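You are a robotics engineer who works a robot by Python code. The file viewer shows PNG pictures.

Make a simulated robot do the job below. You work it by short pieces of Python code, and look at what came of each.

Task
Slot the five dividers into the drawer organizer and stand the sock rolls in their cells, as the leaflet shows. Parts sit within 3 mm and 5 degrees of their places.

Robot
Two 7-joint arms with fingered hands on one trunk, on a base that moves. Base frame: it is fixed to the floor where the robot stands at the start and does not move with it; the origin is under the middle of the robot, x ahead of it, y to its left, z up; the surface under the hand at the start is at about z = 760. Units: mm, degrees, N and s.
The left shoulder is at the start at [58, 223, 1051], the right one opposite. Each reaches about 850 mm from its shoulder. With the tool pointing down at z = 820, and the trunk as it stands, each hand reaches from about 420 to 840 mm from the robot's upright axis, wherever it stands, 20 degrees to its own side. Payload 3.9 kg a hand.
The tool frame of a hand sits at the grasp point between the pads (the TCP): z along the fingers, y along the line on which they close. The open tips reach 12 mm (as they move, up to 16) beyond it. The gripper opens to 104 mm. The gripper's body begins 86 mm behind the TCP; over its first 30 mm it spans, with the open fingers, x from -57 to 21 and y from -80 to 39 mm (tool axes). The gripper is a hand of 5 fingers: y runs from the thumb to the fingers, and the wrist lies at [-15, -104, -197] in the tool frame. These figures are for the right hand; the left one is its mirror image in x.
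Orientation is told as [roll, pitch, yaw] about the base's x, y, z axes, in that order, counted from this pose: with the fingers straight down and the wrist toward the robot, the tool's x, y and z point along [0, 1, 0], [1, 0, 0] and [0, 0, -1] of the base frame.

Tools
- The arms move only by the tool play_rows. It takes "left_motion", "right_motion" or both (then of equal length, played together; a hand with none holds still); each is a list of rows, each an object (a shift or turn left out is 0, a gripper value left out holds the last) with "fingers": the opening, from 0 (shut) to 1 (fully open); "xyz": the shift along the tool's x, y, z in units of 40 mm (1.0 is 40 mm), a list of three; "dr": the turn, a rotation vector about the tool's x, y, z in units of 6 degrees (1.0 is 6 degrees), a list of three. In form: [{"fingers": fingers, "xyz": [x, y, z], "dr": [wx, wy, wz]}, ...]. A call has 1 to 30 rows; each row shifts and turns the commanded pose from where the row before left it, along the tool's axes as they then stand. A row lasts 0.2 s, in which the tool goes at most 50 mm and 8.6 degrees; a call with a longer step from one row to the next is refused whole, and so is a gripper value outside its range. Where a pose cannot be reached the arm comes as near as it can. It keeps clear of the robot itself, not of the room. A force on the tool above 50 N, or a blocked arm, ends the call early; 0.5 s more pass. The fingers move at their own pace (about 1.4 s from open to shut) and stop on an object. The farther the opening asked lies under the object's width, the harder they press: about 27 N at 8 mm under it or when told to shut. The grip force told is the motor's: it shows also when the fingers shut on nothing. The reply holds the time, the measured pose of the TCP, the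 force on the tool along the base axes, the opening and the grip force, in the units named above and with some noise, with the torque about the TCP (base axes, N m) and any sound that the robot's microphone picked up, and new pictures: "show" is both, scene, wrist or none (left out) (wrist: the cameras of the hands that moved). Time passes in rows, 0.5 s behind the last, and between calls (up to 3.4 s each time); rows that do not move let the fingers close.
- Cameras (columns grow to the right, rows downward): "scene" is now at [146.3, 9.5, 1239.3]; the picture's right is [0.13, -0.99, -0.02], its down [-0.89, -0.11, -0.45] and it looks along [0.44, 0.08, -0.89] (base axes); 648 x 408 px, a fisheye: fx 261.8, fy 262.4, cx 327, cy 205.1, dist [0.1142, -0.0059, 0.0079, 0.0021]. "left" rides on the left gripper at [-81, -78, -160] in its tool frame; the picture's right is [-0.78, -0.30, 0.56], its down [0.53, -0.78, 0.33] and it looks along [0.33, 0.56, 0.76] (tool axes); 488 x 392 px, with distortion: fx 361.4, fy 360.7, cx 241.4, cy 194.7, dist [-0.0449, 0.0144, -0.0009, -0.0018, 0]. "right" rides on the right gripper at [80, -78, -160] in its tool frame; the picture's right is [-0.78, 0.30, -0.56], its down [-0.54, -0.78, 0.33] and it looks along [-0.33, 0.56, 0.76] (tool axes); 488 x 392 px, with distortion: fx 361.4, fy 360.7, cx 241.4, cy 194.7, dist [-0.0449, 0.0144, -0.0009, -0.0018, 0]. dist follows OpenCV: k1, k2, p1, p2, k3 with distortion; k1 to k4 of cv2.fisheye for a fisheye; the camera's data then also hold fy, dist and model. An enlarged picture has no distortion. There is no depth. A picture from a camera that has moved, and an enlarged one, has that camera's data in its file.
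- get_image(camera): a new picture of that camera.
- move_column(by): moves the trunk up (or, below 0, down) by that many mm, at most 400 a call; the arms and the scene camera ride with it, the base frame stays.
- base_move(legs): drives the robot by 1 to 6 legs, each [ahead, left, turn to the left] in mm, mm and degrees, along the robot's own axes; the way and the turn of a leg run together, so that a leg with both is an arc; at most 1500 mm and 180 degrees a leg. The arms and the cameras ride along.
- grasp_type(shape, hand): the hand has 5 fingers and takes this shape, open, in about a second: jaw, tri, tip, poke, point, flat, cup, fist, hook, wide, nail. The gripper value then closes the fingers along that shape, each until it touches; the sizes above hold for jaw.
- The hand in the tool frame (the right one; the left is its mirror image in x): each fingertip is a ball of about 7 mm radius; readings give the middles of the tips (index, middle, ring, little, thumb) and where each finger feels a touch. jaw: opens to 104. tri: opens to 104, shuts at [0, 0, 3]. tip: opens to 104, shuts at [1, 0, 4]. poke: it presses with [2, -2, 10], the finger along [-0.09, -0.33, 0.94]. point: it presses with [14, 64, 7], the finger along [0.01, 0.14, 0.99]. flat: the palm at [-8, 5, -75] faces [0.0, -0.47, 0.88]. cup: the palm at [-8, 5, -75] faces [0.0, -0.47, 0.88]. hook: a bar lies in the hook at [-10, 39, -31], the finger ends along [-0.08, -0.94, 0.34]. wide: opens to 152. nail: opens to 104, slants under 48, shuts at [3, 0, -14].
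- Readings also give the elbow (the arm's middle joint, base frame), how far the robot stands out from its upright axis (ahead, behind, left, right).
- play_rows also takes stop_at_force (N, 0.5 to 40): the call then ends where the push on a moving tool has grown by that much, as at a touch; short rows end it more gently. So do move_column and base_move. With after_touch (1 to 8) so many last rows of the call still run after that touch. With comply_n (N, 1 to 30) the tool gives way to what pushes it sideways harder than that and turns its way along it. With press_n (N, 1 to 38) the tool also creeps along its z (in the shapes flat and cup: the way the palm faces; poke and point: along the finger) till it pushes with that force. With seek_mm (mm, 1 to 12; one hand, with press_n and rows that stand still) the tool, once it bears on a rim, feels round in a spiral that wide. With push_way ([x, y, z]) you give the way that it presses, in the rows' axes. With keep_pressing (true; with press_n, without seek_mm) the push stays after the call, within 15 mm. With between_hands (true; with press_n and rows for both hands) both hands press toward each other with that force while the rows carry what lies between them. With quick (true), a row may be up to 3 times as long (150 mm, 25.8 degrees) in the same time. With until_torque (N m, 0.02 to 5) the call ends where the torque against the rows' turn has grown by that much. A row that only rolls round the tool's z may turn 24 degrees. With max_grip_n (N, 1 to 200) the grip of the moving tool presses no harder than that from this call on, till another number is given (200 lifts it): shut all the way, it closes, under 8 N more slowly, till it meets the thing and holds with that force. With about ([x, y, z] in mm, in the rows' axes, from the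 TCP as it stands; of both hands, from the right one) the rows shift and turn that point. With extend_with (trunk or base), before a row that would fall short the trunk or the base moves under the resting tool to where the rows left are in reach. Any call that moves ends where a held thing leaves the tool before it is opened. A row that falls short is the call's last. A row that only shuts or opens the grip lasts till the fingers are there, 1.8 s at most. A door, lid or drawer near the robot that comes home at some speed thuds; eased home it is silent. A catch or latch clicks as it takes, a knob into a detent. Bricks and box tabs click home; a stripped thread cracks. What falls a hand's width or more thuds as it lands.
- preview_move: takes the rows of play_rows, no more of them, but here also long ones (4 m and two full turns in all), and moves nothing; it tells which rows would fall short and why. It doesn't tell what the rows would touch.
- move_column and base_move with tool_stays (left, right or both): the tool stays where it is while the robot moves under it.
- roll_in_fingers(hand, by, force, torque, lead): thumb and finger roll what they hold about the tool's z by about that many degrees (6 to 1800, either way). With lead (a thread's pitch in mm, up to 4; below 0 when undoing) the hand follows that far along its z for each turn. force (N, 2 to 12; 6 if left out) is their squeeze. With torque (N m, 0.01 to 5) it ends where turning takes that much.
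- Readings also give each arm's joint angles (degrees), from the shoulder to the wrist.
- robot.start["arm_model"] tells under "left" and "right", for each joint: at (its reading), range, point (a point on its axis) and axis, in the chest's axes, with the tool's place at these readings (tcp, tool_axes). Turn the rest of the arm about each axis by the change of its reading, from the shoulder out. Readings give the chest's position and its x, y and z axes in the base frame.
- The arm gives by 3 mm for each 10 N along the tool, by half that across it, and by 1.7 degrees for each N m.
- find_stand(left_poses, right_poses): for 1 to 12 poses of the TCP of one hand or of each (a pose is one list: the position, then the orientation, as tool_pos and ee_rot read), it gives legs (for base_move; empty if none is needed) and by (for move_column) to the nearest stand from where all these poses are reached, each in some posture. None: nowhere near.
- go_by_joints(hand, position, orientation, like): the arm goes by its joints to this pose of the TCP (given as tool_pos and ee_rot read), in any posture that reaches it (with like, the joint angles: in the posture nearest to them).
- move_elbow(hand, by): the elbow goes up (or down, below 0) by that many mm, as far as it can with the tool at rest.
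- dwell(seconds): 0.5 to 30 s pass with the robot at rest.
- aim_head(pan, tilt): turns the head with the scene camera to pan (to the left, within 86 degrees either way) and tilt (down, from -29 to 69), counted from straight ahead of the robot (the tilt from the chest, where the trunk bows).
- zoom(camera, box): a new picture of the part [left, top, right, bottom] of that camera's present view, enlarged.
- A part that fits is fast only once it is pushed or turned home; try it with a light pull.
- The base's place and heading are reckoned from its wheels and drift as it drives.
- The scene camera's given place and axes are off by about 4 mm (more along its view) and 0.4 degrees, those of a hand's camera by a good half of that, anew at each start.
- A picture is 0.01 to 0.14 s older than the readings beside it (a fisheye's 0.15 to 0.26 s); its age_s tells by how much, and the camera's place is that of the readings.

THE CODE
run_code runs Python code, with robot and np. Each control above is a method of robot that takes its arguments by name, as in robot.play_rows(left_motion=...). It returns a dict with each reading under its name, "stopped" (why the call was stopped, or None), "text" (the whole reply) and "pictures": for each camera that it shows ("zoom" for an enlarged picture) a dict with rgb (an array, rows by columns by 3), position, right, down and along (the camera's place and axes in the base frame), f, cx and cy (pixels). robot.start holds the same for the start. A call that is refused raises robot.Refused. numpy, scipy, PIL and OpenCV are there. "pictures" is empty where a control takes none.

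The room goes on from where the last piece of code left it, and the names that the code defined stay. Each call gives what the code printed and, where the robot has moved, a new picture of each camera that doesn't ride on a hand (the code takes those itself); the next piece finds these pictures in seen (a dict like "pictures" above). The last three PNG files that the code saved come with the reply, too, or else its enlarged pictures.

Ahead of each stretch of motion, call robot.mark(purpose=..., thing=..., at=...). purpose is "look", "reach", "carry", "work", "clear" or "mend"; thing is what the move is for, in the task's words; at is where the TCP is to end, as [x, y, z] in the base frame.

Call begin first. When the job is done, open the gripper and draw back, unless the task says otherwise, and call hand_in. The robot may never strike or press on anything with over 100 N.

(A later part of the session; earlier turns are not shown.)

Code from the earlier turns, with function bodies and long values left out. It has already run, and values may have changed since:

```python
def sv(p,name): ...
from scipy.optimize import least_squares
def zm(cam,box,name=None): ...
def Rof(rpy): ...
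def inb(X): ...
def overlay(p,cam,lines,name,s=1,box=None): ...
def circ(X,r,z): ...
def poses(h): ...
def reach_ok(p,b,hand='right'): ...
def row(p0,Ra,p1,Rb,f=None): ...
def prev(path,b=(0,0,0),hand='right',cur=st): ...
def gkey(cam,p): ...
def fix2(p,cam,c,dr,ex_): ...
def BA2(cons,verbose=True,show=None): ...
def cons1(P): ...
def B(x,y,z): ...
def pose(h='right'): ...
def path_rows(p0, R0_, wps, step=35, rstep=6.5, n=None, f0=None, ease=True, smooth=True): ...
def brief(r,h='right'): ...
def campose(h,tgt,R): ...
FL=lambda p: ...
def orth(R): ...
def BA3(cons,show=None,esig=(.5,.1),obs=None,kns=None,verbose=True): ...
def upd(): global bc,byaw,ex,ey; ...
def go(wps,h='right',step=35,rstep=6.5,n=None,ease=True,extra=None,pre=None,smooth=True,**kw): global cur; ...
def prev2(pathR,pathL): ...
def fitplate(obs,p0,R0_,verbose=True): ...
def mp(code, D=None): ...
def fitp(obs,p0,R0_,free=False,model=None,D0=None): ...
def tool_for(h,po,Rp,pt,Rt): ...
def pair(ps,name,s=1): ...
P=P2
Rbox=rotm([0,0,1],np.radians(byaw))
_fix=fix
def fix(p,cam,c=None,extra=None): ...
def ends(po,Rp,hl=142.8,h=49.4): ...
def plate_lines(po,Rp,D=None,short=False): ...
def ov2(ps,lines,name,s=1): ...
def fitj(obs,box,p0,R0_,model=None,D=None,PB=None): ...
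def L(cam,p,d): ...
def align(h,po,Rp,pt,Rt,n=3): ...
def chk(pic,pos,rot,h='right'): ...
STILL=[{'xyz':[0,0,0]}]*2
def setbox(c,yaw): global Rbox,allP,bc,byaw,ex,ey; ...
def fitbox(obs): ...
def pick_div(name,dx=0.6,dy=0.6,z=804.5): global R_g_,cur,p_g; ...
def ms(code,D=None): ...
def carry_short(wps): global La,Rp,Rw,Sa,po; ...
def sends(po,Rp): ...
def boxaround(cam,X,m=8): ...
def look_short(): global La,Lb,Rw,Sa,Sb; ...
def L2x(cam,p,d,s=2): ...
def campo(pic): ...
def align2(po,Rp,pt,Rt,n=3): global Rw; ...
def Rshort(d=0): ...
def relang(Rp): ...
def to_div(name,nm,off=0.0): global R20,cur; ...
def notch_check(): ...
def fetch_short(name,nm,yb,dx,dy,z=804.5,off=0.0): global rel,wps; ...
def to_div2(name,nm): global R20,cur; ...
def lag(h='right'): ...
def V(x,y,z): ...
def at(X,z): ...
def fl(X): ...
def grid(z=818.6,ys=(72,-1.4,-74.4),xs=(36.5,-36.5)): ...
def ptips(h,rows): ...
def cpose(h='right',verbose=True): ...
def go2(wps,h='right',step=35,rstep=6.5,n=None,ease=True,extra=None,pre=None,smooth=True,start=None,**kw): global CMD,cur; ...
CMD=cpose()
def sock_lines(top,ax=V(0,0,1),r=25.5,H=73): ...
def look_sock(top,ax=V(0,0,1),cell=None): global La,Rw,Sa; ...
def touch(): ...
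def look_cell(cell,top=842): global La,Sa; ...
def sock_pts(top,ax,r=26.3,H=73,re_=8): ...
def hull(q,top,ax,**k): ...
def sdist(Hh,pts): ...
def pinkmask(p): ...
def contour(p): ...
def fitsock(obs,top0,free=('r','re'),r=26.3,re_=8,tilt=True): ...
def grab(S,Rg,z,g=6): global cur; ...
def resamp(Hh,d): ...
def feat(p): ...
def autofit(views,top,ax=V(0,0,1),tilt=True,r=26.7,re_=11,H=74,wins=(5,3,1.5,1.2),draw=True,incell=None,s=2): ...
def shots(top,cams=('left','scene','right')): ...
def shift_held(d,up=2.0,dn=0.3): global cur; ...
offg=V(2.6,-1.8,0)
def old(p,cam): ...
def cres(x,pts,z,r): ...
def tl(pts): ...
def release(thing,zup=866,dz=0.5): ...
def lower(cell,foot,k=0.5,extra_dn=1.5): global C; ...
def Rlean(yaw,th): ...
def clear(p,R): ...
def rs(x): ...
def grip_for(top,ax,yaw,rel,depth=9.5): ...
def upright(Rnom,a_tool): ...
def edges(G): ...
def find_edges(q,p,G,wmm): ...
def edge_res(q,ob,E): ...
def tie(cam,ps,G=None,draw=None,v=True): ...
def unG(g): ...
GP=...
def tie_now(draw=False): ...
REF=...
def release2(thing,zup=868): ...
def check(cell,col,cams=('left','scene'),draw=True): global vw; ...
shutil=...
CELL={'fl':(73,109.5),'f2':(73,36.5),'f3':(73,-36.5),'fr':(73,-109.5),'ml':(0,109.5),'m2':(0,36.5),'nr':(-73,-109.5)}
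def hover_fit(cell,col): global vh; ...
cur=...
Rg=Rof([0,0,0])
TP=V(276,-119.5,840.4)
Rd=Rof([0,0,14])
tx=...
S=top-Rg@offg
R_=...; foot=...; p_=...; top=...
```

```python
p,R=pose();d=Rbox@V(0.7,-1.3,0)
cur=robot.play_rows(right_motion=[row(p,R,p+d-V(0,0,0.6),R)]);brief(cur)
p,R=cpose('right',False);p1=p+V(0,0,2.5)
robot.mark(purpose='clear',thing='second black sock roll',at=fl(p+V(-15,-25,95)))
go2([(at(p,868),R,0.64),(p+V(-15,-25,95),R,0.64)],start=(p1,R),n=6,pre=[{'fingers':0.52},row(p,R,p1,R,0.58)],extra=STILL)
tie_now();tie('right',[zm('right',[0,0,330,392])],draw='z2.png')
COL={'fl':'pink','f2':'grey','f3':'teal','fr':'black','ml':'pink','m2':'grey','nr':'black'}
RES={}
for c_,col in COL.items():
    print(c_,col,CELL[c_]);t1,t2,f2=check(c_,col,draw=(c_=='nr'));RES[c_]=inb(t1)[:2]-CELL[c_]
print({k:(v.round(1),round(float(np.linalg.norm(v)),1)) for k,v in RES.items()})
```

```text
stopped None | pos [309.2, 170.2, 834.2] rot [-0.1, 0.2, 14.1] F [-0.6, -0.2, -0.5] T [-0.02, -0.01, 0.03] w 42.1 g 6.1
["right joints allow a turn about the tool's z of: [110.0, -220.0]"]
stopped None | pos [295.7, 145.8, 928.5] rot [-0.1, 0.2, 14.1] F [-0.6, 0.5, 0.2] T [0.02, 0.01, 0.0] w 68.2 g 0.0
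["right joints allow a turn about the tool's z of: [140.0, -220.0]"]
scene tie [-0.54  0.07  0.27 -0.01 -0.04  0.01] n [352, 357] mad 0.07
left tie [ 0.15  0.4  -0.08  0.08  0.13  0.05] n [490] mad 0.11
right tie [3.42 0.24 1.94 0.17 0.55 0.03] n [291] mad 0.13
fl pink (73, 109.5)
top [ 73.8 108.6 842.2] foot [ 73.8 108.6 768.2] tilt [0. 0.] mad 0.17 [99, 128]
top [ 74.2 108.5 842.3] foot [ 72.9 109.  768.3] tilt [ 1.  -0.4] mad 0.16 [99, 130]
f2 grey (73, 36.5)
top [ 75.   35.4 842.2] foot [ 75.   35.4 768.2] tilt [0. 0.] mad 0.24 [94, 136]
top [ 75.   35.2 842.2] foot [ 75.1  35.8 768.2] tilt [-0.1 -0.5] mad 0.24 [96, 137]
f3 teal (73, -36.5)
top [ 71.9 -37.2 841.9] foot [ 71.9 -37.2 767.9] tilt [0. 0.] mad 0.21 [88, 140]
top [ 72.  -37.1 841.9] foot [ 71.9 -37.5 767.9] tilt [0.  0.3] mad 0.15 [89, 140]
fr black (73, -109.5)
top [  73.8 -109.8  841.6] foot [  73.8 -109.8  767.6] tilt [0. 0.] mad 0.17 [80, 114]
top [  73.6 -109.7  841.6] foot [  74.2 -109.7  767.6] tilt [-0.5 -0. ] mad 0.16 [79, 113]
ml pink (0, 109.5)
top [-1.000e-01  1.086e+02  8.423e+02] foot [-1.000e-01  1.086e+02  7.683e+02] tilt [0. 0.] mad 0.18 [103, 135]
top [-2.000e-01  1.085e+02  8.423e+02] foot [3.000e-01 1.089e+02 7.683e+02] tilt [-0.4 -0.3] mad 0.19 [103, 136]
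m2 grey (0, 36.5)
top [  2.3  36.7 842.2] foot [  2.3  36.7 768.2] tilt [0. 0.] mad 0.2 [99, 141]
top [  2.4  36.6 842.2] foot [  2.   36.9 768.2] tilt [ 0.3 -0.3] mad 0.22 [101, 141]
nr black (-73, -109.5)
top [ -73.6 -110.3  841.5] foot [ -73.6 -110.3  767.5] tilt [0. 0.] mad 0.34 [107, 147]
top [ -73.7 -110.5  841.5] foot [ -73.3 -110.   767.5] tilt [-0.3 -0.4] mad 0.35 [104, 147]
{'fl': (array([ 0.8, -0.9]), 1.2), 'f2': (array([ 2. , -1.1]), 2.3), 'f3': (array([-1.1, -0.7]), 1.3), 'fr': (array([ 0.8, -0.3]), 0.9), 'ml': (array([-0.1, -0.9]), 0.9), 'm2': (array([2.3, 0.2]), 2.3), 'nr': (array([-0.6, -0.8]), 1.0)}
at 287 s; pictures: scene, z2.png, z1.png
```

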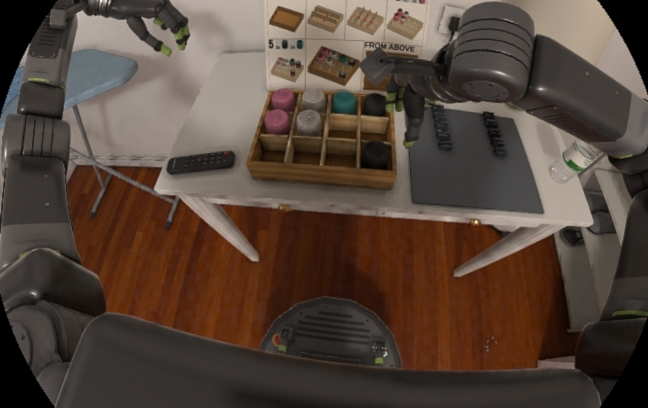

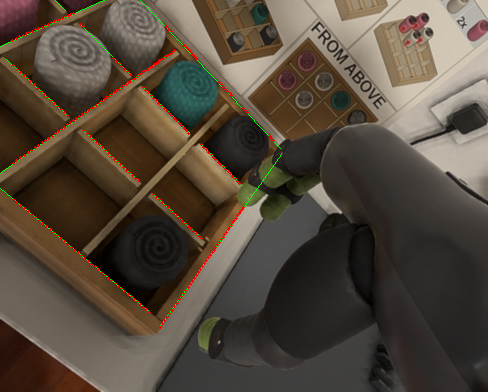

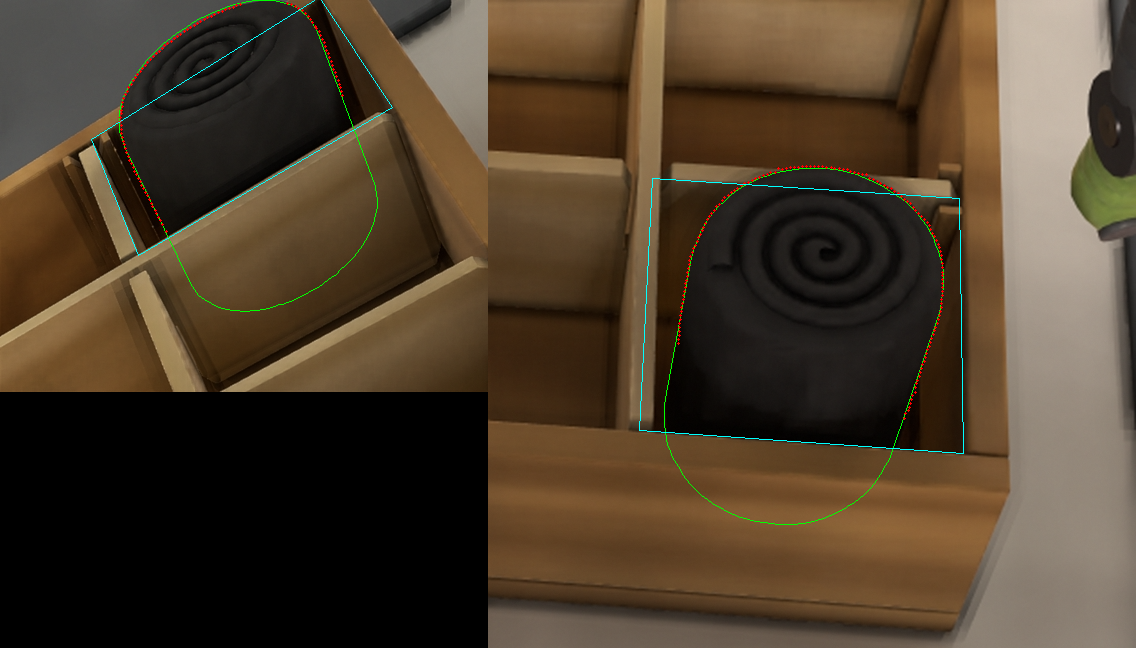

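```python
tie('right',[zm('right',[0,0,200,200]),zm('right',[0,150,230,350]),zm('right',[130,30,330,250])])
ims=[]
for c_ in ('m2','f2'):
    T=B(*CELL[c_],842.3)+V(2,0,0);v3=shots(T,('left','scene','right'));ims.append(v3)
    for sub in ([0,1],[1,2],[0,2],[0,1,2]):
        for r_ in (26.7,):
            print(c_,[v3[i][0] for i in sub],end=' ');autofit([v3[i] for i in sub],T,incell=c_,tilt=False,wins=(2.5,1.5,1.2),refv=REF['grey'],r=r_,draw=True)
    for r_ in (26.2,27.2): print(r_,end=' ');autofit(v3,T,incell=c_,tilt=False,wins=(2.5,1.5,1.2),refv=REF['grey'],r=r_,draw=False)
    shutil.copy('z1.png','z2.png' if c_=='m2' else 'z3.png')
import os;os.remove('z1.png')
```

```text
right tie [ 7.66 -0.28  4.9   0.21  1.5   0.21] n [186, 120, 154] mad 0.22
m2 ['left', 'scene'] top [  2.3  36.7 842.2] foot [  2.3  36.7 768.2] tilt [0. 0.] mad 0.2 [100, 141]
m2 ['scene', 'right'] top [  1.   36.2 843.6] foot [  1.   36.2 769.6] tilt [0. 0.] mad 0.16 [141, 116]
m2 ['left', 'right'] top [  2.1  36.9 842.1] foot [  2.1  36.9 768.1] tilt [0. 0.] mad 0.19 [99, 116]
m2 ['left', 'scene', 'right'] top [  2.2  36.7 842.2] foot [  2.2  36.7 768.2] tilt [0. 0.] mad 0.2 [100, 141, 114]
26.2 top [  2.4  36.9 842.7] foot [  2.4  36.9 768.7] tilt [0. 0.] mad 0.3 [87, 130, 97]
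27.2 top [  2.2  36.7 841.6] foot [  2.2  36.7 767.6] tilt [0. 0.] mad 0.21 [101, 141, 116]
f2 ['left', 'scene'] top [ 75.   35.4 842.2] foot [ 75.   35.4 768.2] tilt [0. 0.] mad 0.24 [93, 137]
f2 ['scene', 'right'] top [ 72.6  34.9 844.1] foot [ 72.6  34.9 770.1] tilt [0. 0.] mad 0.23 [137, 73]
f2 ['left', 'right'] top [ 74.8  35.7 842.2] foot [ 74.8  35.7 768.2] tilt [0. 0.] mad 0.32 [94, 77]
f2 ['left', 'scene', 'right'] top [ 74.9  35.5 842.3] foot [ 74.9  35.5 768.3] tilt [0. 0.] mad 0.25 [93, 137, 72]
26.2 top [ 74.4  35.7 843. ] foot [ 74.4  35.7 769. ] tilt [0. 0.] mad 0.36 [79, 116, 72]
27.2 top [ 75.   35.5 841.7] foot [ 75.   35.5 767.7] tilt [0. 0.] mad 0.23 [95, 137, 69]
at 287 s; pictures: z2.png, z3.png
```

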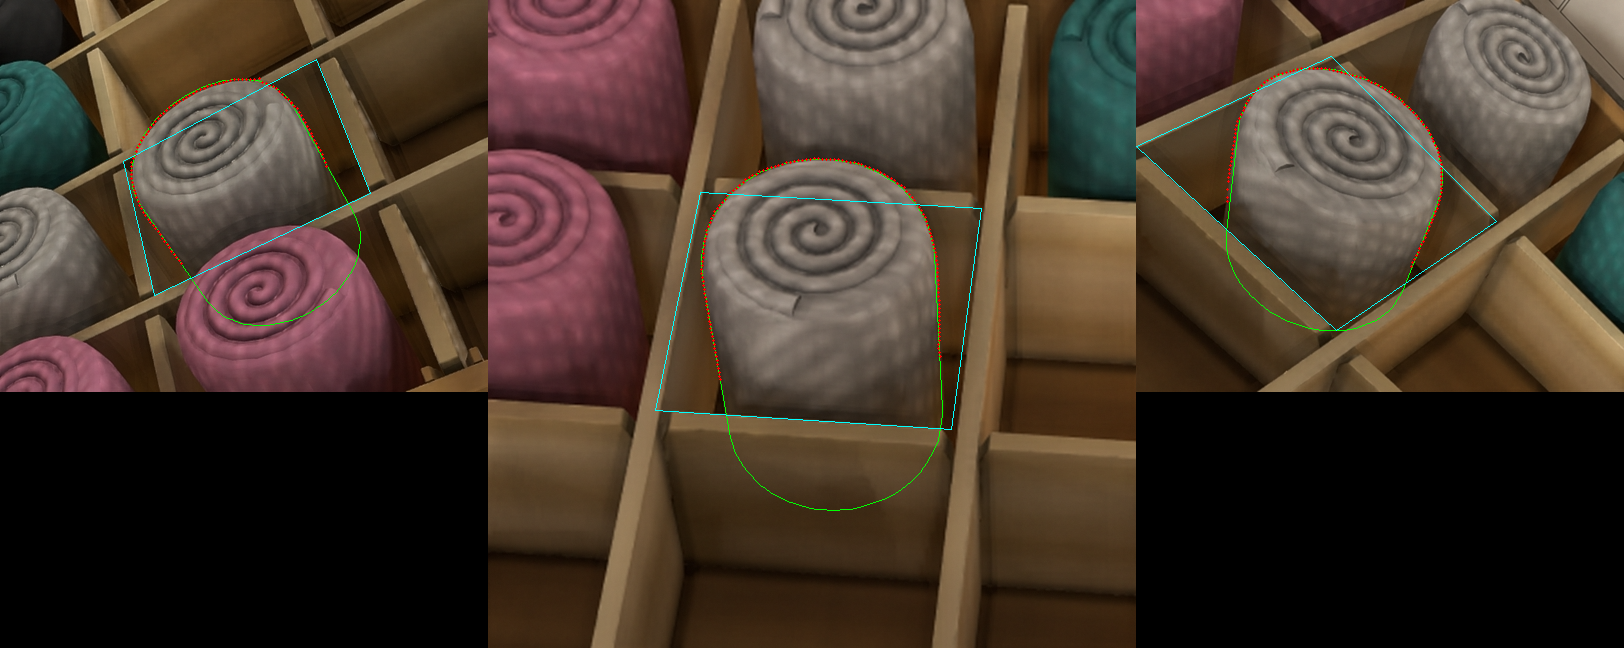

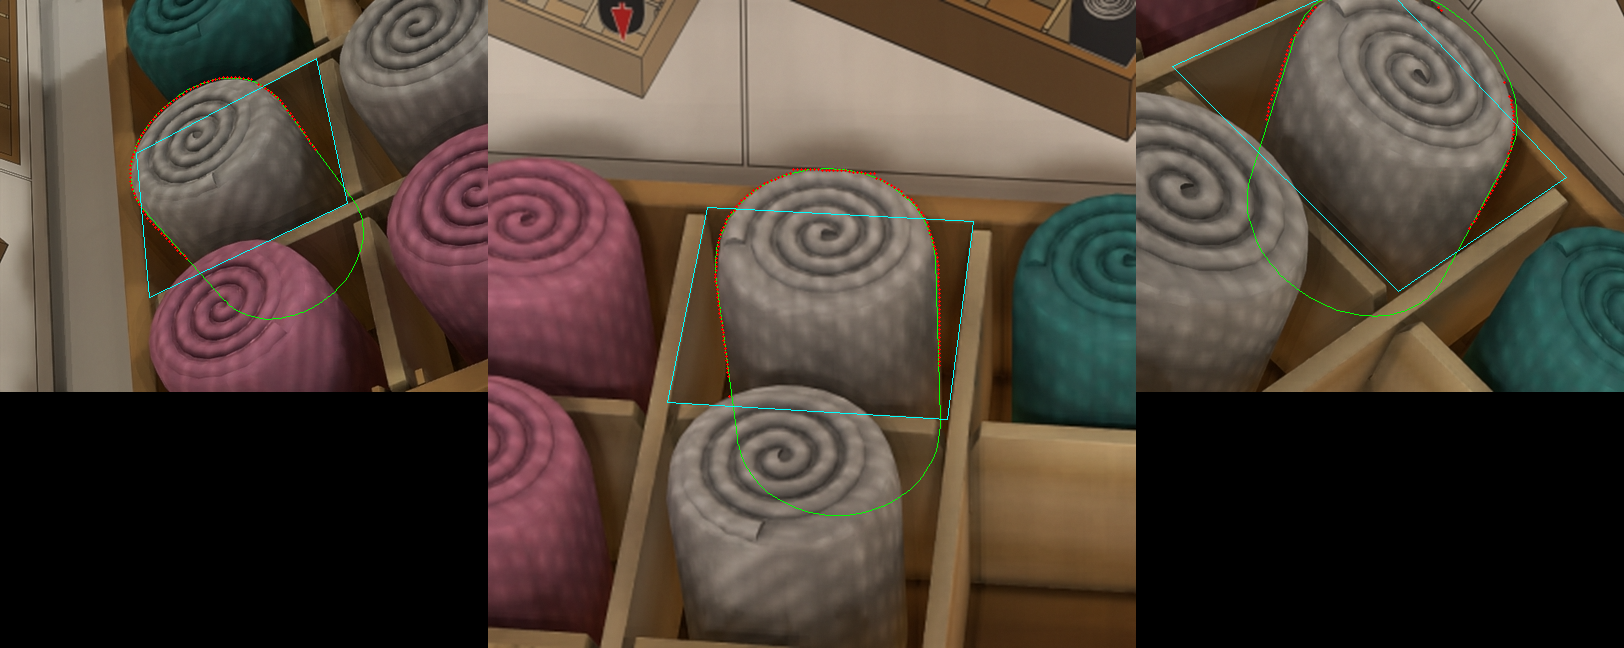

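```python
p_,R_=pose();tp=V(205,-10,985);Rt_=Rof([0,0,5])
print(prev2([(tp,Rt_)],[None]).split('\n')[0])
robot.mark(purpose='clear',thing='drawer organizer',at=fl(tp))
go2([(tp,Rt_,1.0)],step=40,extra=STILL)
a=[zm('scene',[243,82,325,185]),zm('scene',[320,85,405,192])];b=[zm('left',[270,10,488,250])]
xs_,os_=tie('scene',a);xl_,ol_=tie('left',b)
g0=np.r_[GP['s'].ravel(),GP['l'].ravel(),GP['zd'],GP['t'],GP['ox'],GP['oy'],GP['wx'],GP['wy']]
def res(x):
    E=edges(unG(x[12:]));r=[edge_res(_fix(p,'scene',None,x[:6]),ob,E) for p,ob in zip(a,os_)]+[edge_res(_fix(b[0],'left',None,x[6:12]),ol_[0],E)]
    return np.concatenate([np.concatenate(r)/0.6,3*x[:12]/([1,1,1,.2,.2,.2]*2),(x[22:]-g0[10:])/[1,.1,.1,.1,.1,.1]])
s=least_squares(res,np.r_[xs_,xl_,g0],loss='soft_l1');G_=unG(s.x[12:]);print('short (near,far y)',G_['s'].round(1).tolist(),'long',G_['l'].round(1).tolist(),'top z',round(G_['zd'],1))
zm('scene',[235,20,430,195],'z1.png');sv(b[0],'z2.png')
Zf=zm('scene',[150,30,640,230]);overlay(Zf,'scene',[circ(V(374,-332,0),32.5,z) for z in (822,871)]+[circ(V(649,-268.6,0),129,983)]+[np.array([P['matFL'],P['matFR']])],'z3.png',s=2)
```

```text
every row is in reach
stopped None | pos [206.6, -9.5, 985.6] rot [-0.1, -0.2, 5.0] F [-0.2, 0.0, -0.3] T [0.02, 0.01, -0.01] w 98.8 g 0.0
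["right joints allow a turn about the tool's z of: [130.0, -230.0]"]
scene tie [-0.44  0.18  0.26 -0.01 -0.03  0.01] n [353, 375] mad 0.08
left tie [ 1.05 -0.22 -0.79  0.08  0.04 -0.01] n [487] mad 0.11
short (near,far y) [[71.6, 72.9], [-2.1, 0.2], [-75.7, -72.1]] long [[36.6, 36.6], [-36.4, -36.5]] top z 818.8
at 288 s; pictures: scene, z1.png, z2.png, z3.png
```

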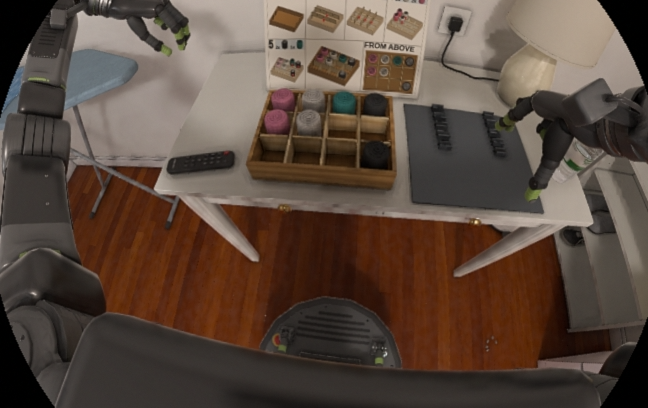

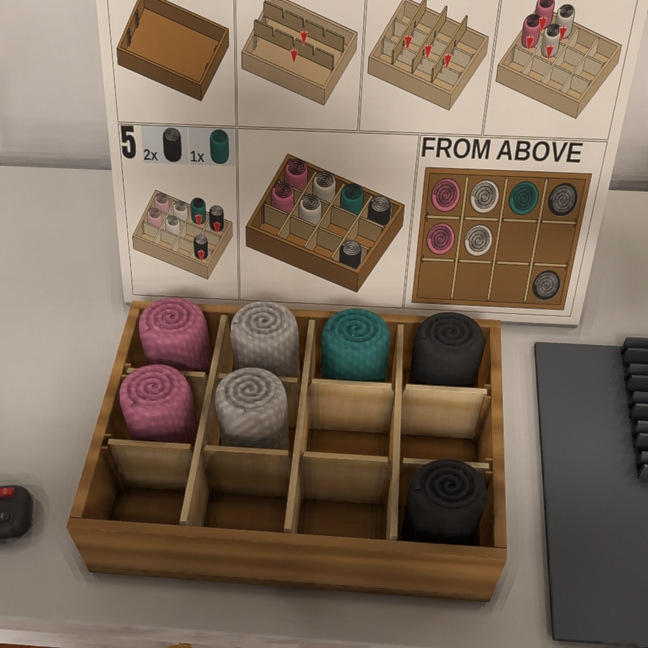

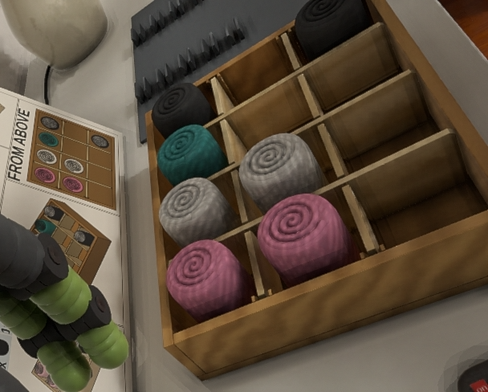

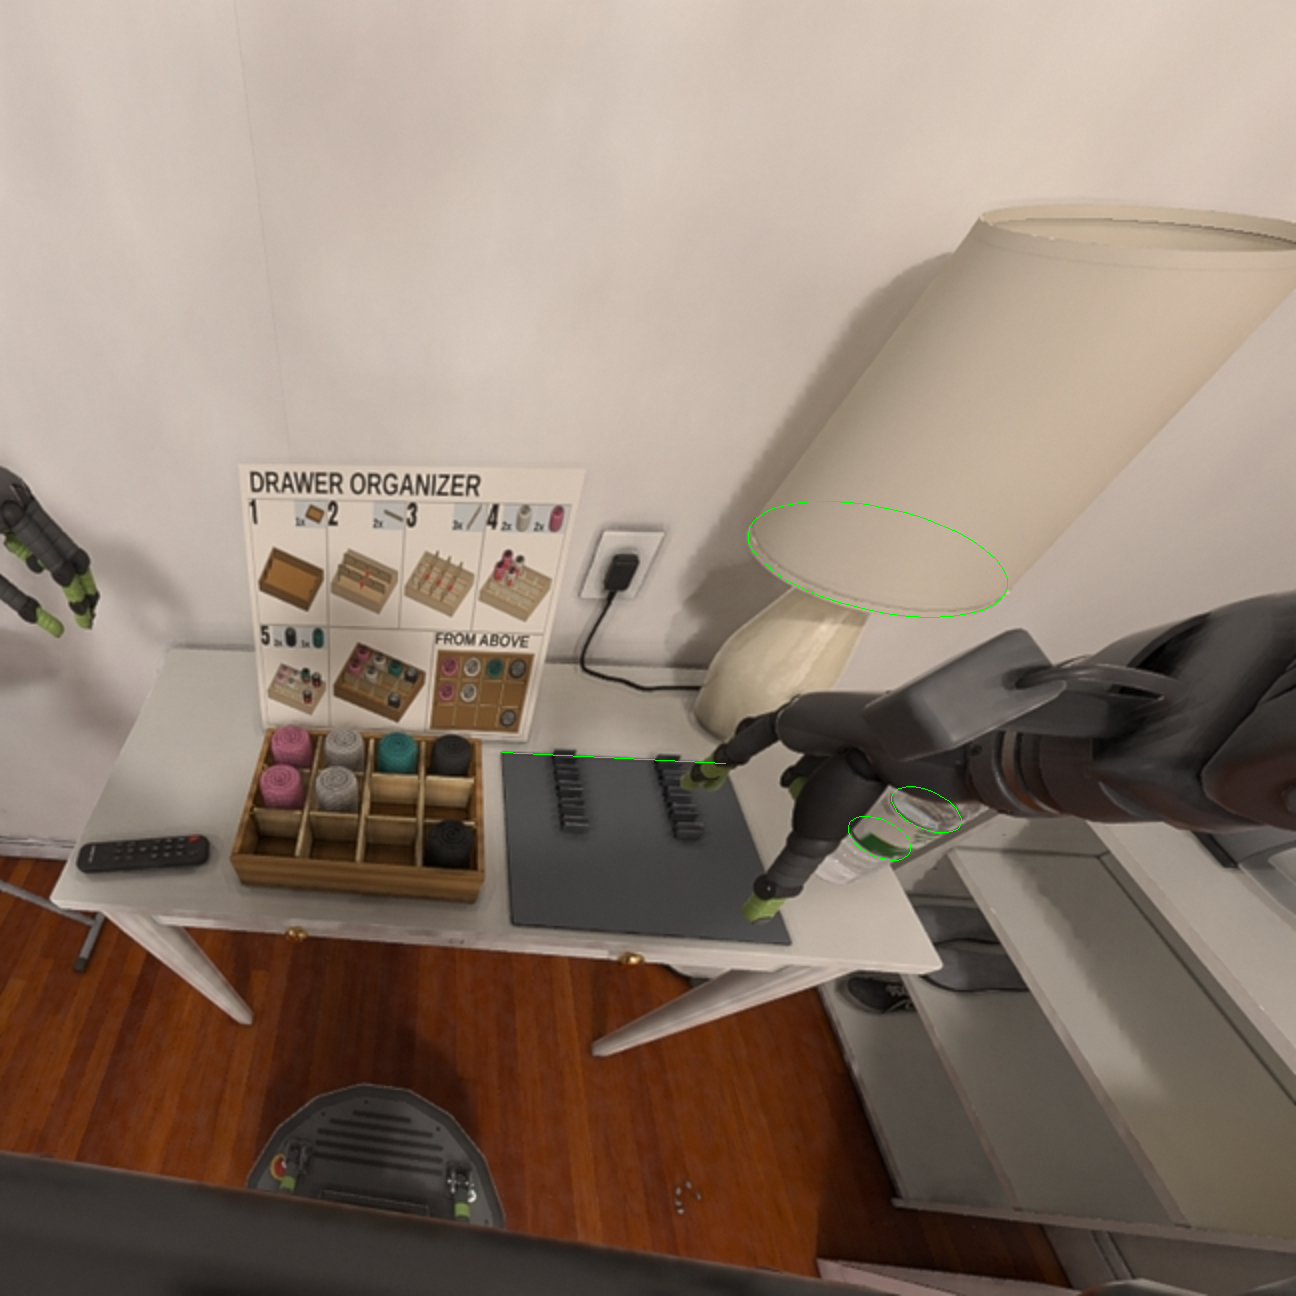

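Request:
hand_in()

```text
Handed in.
```

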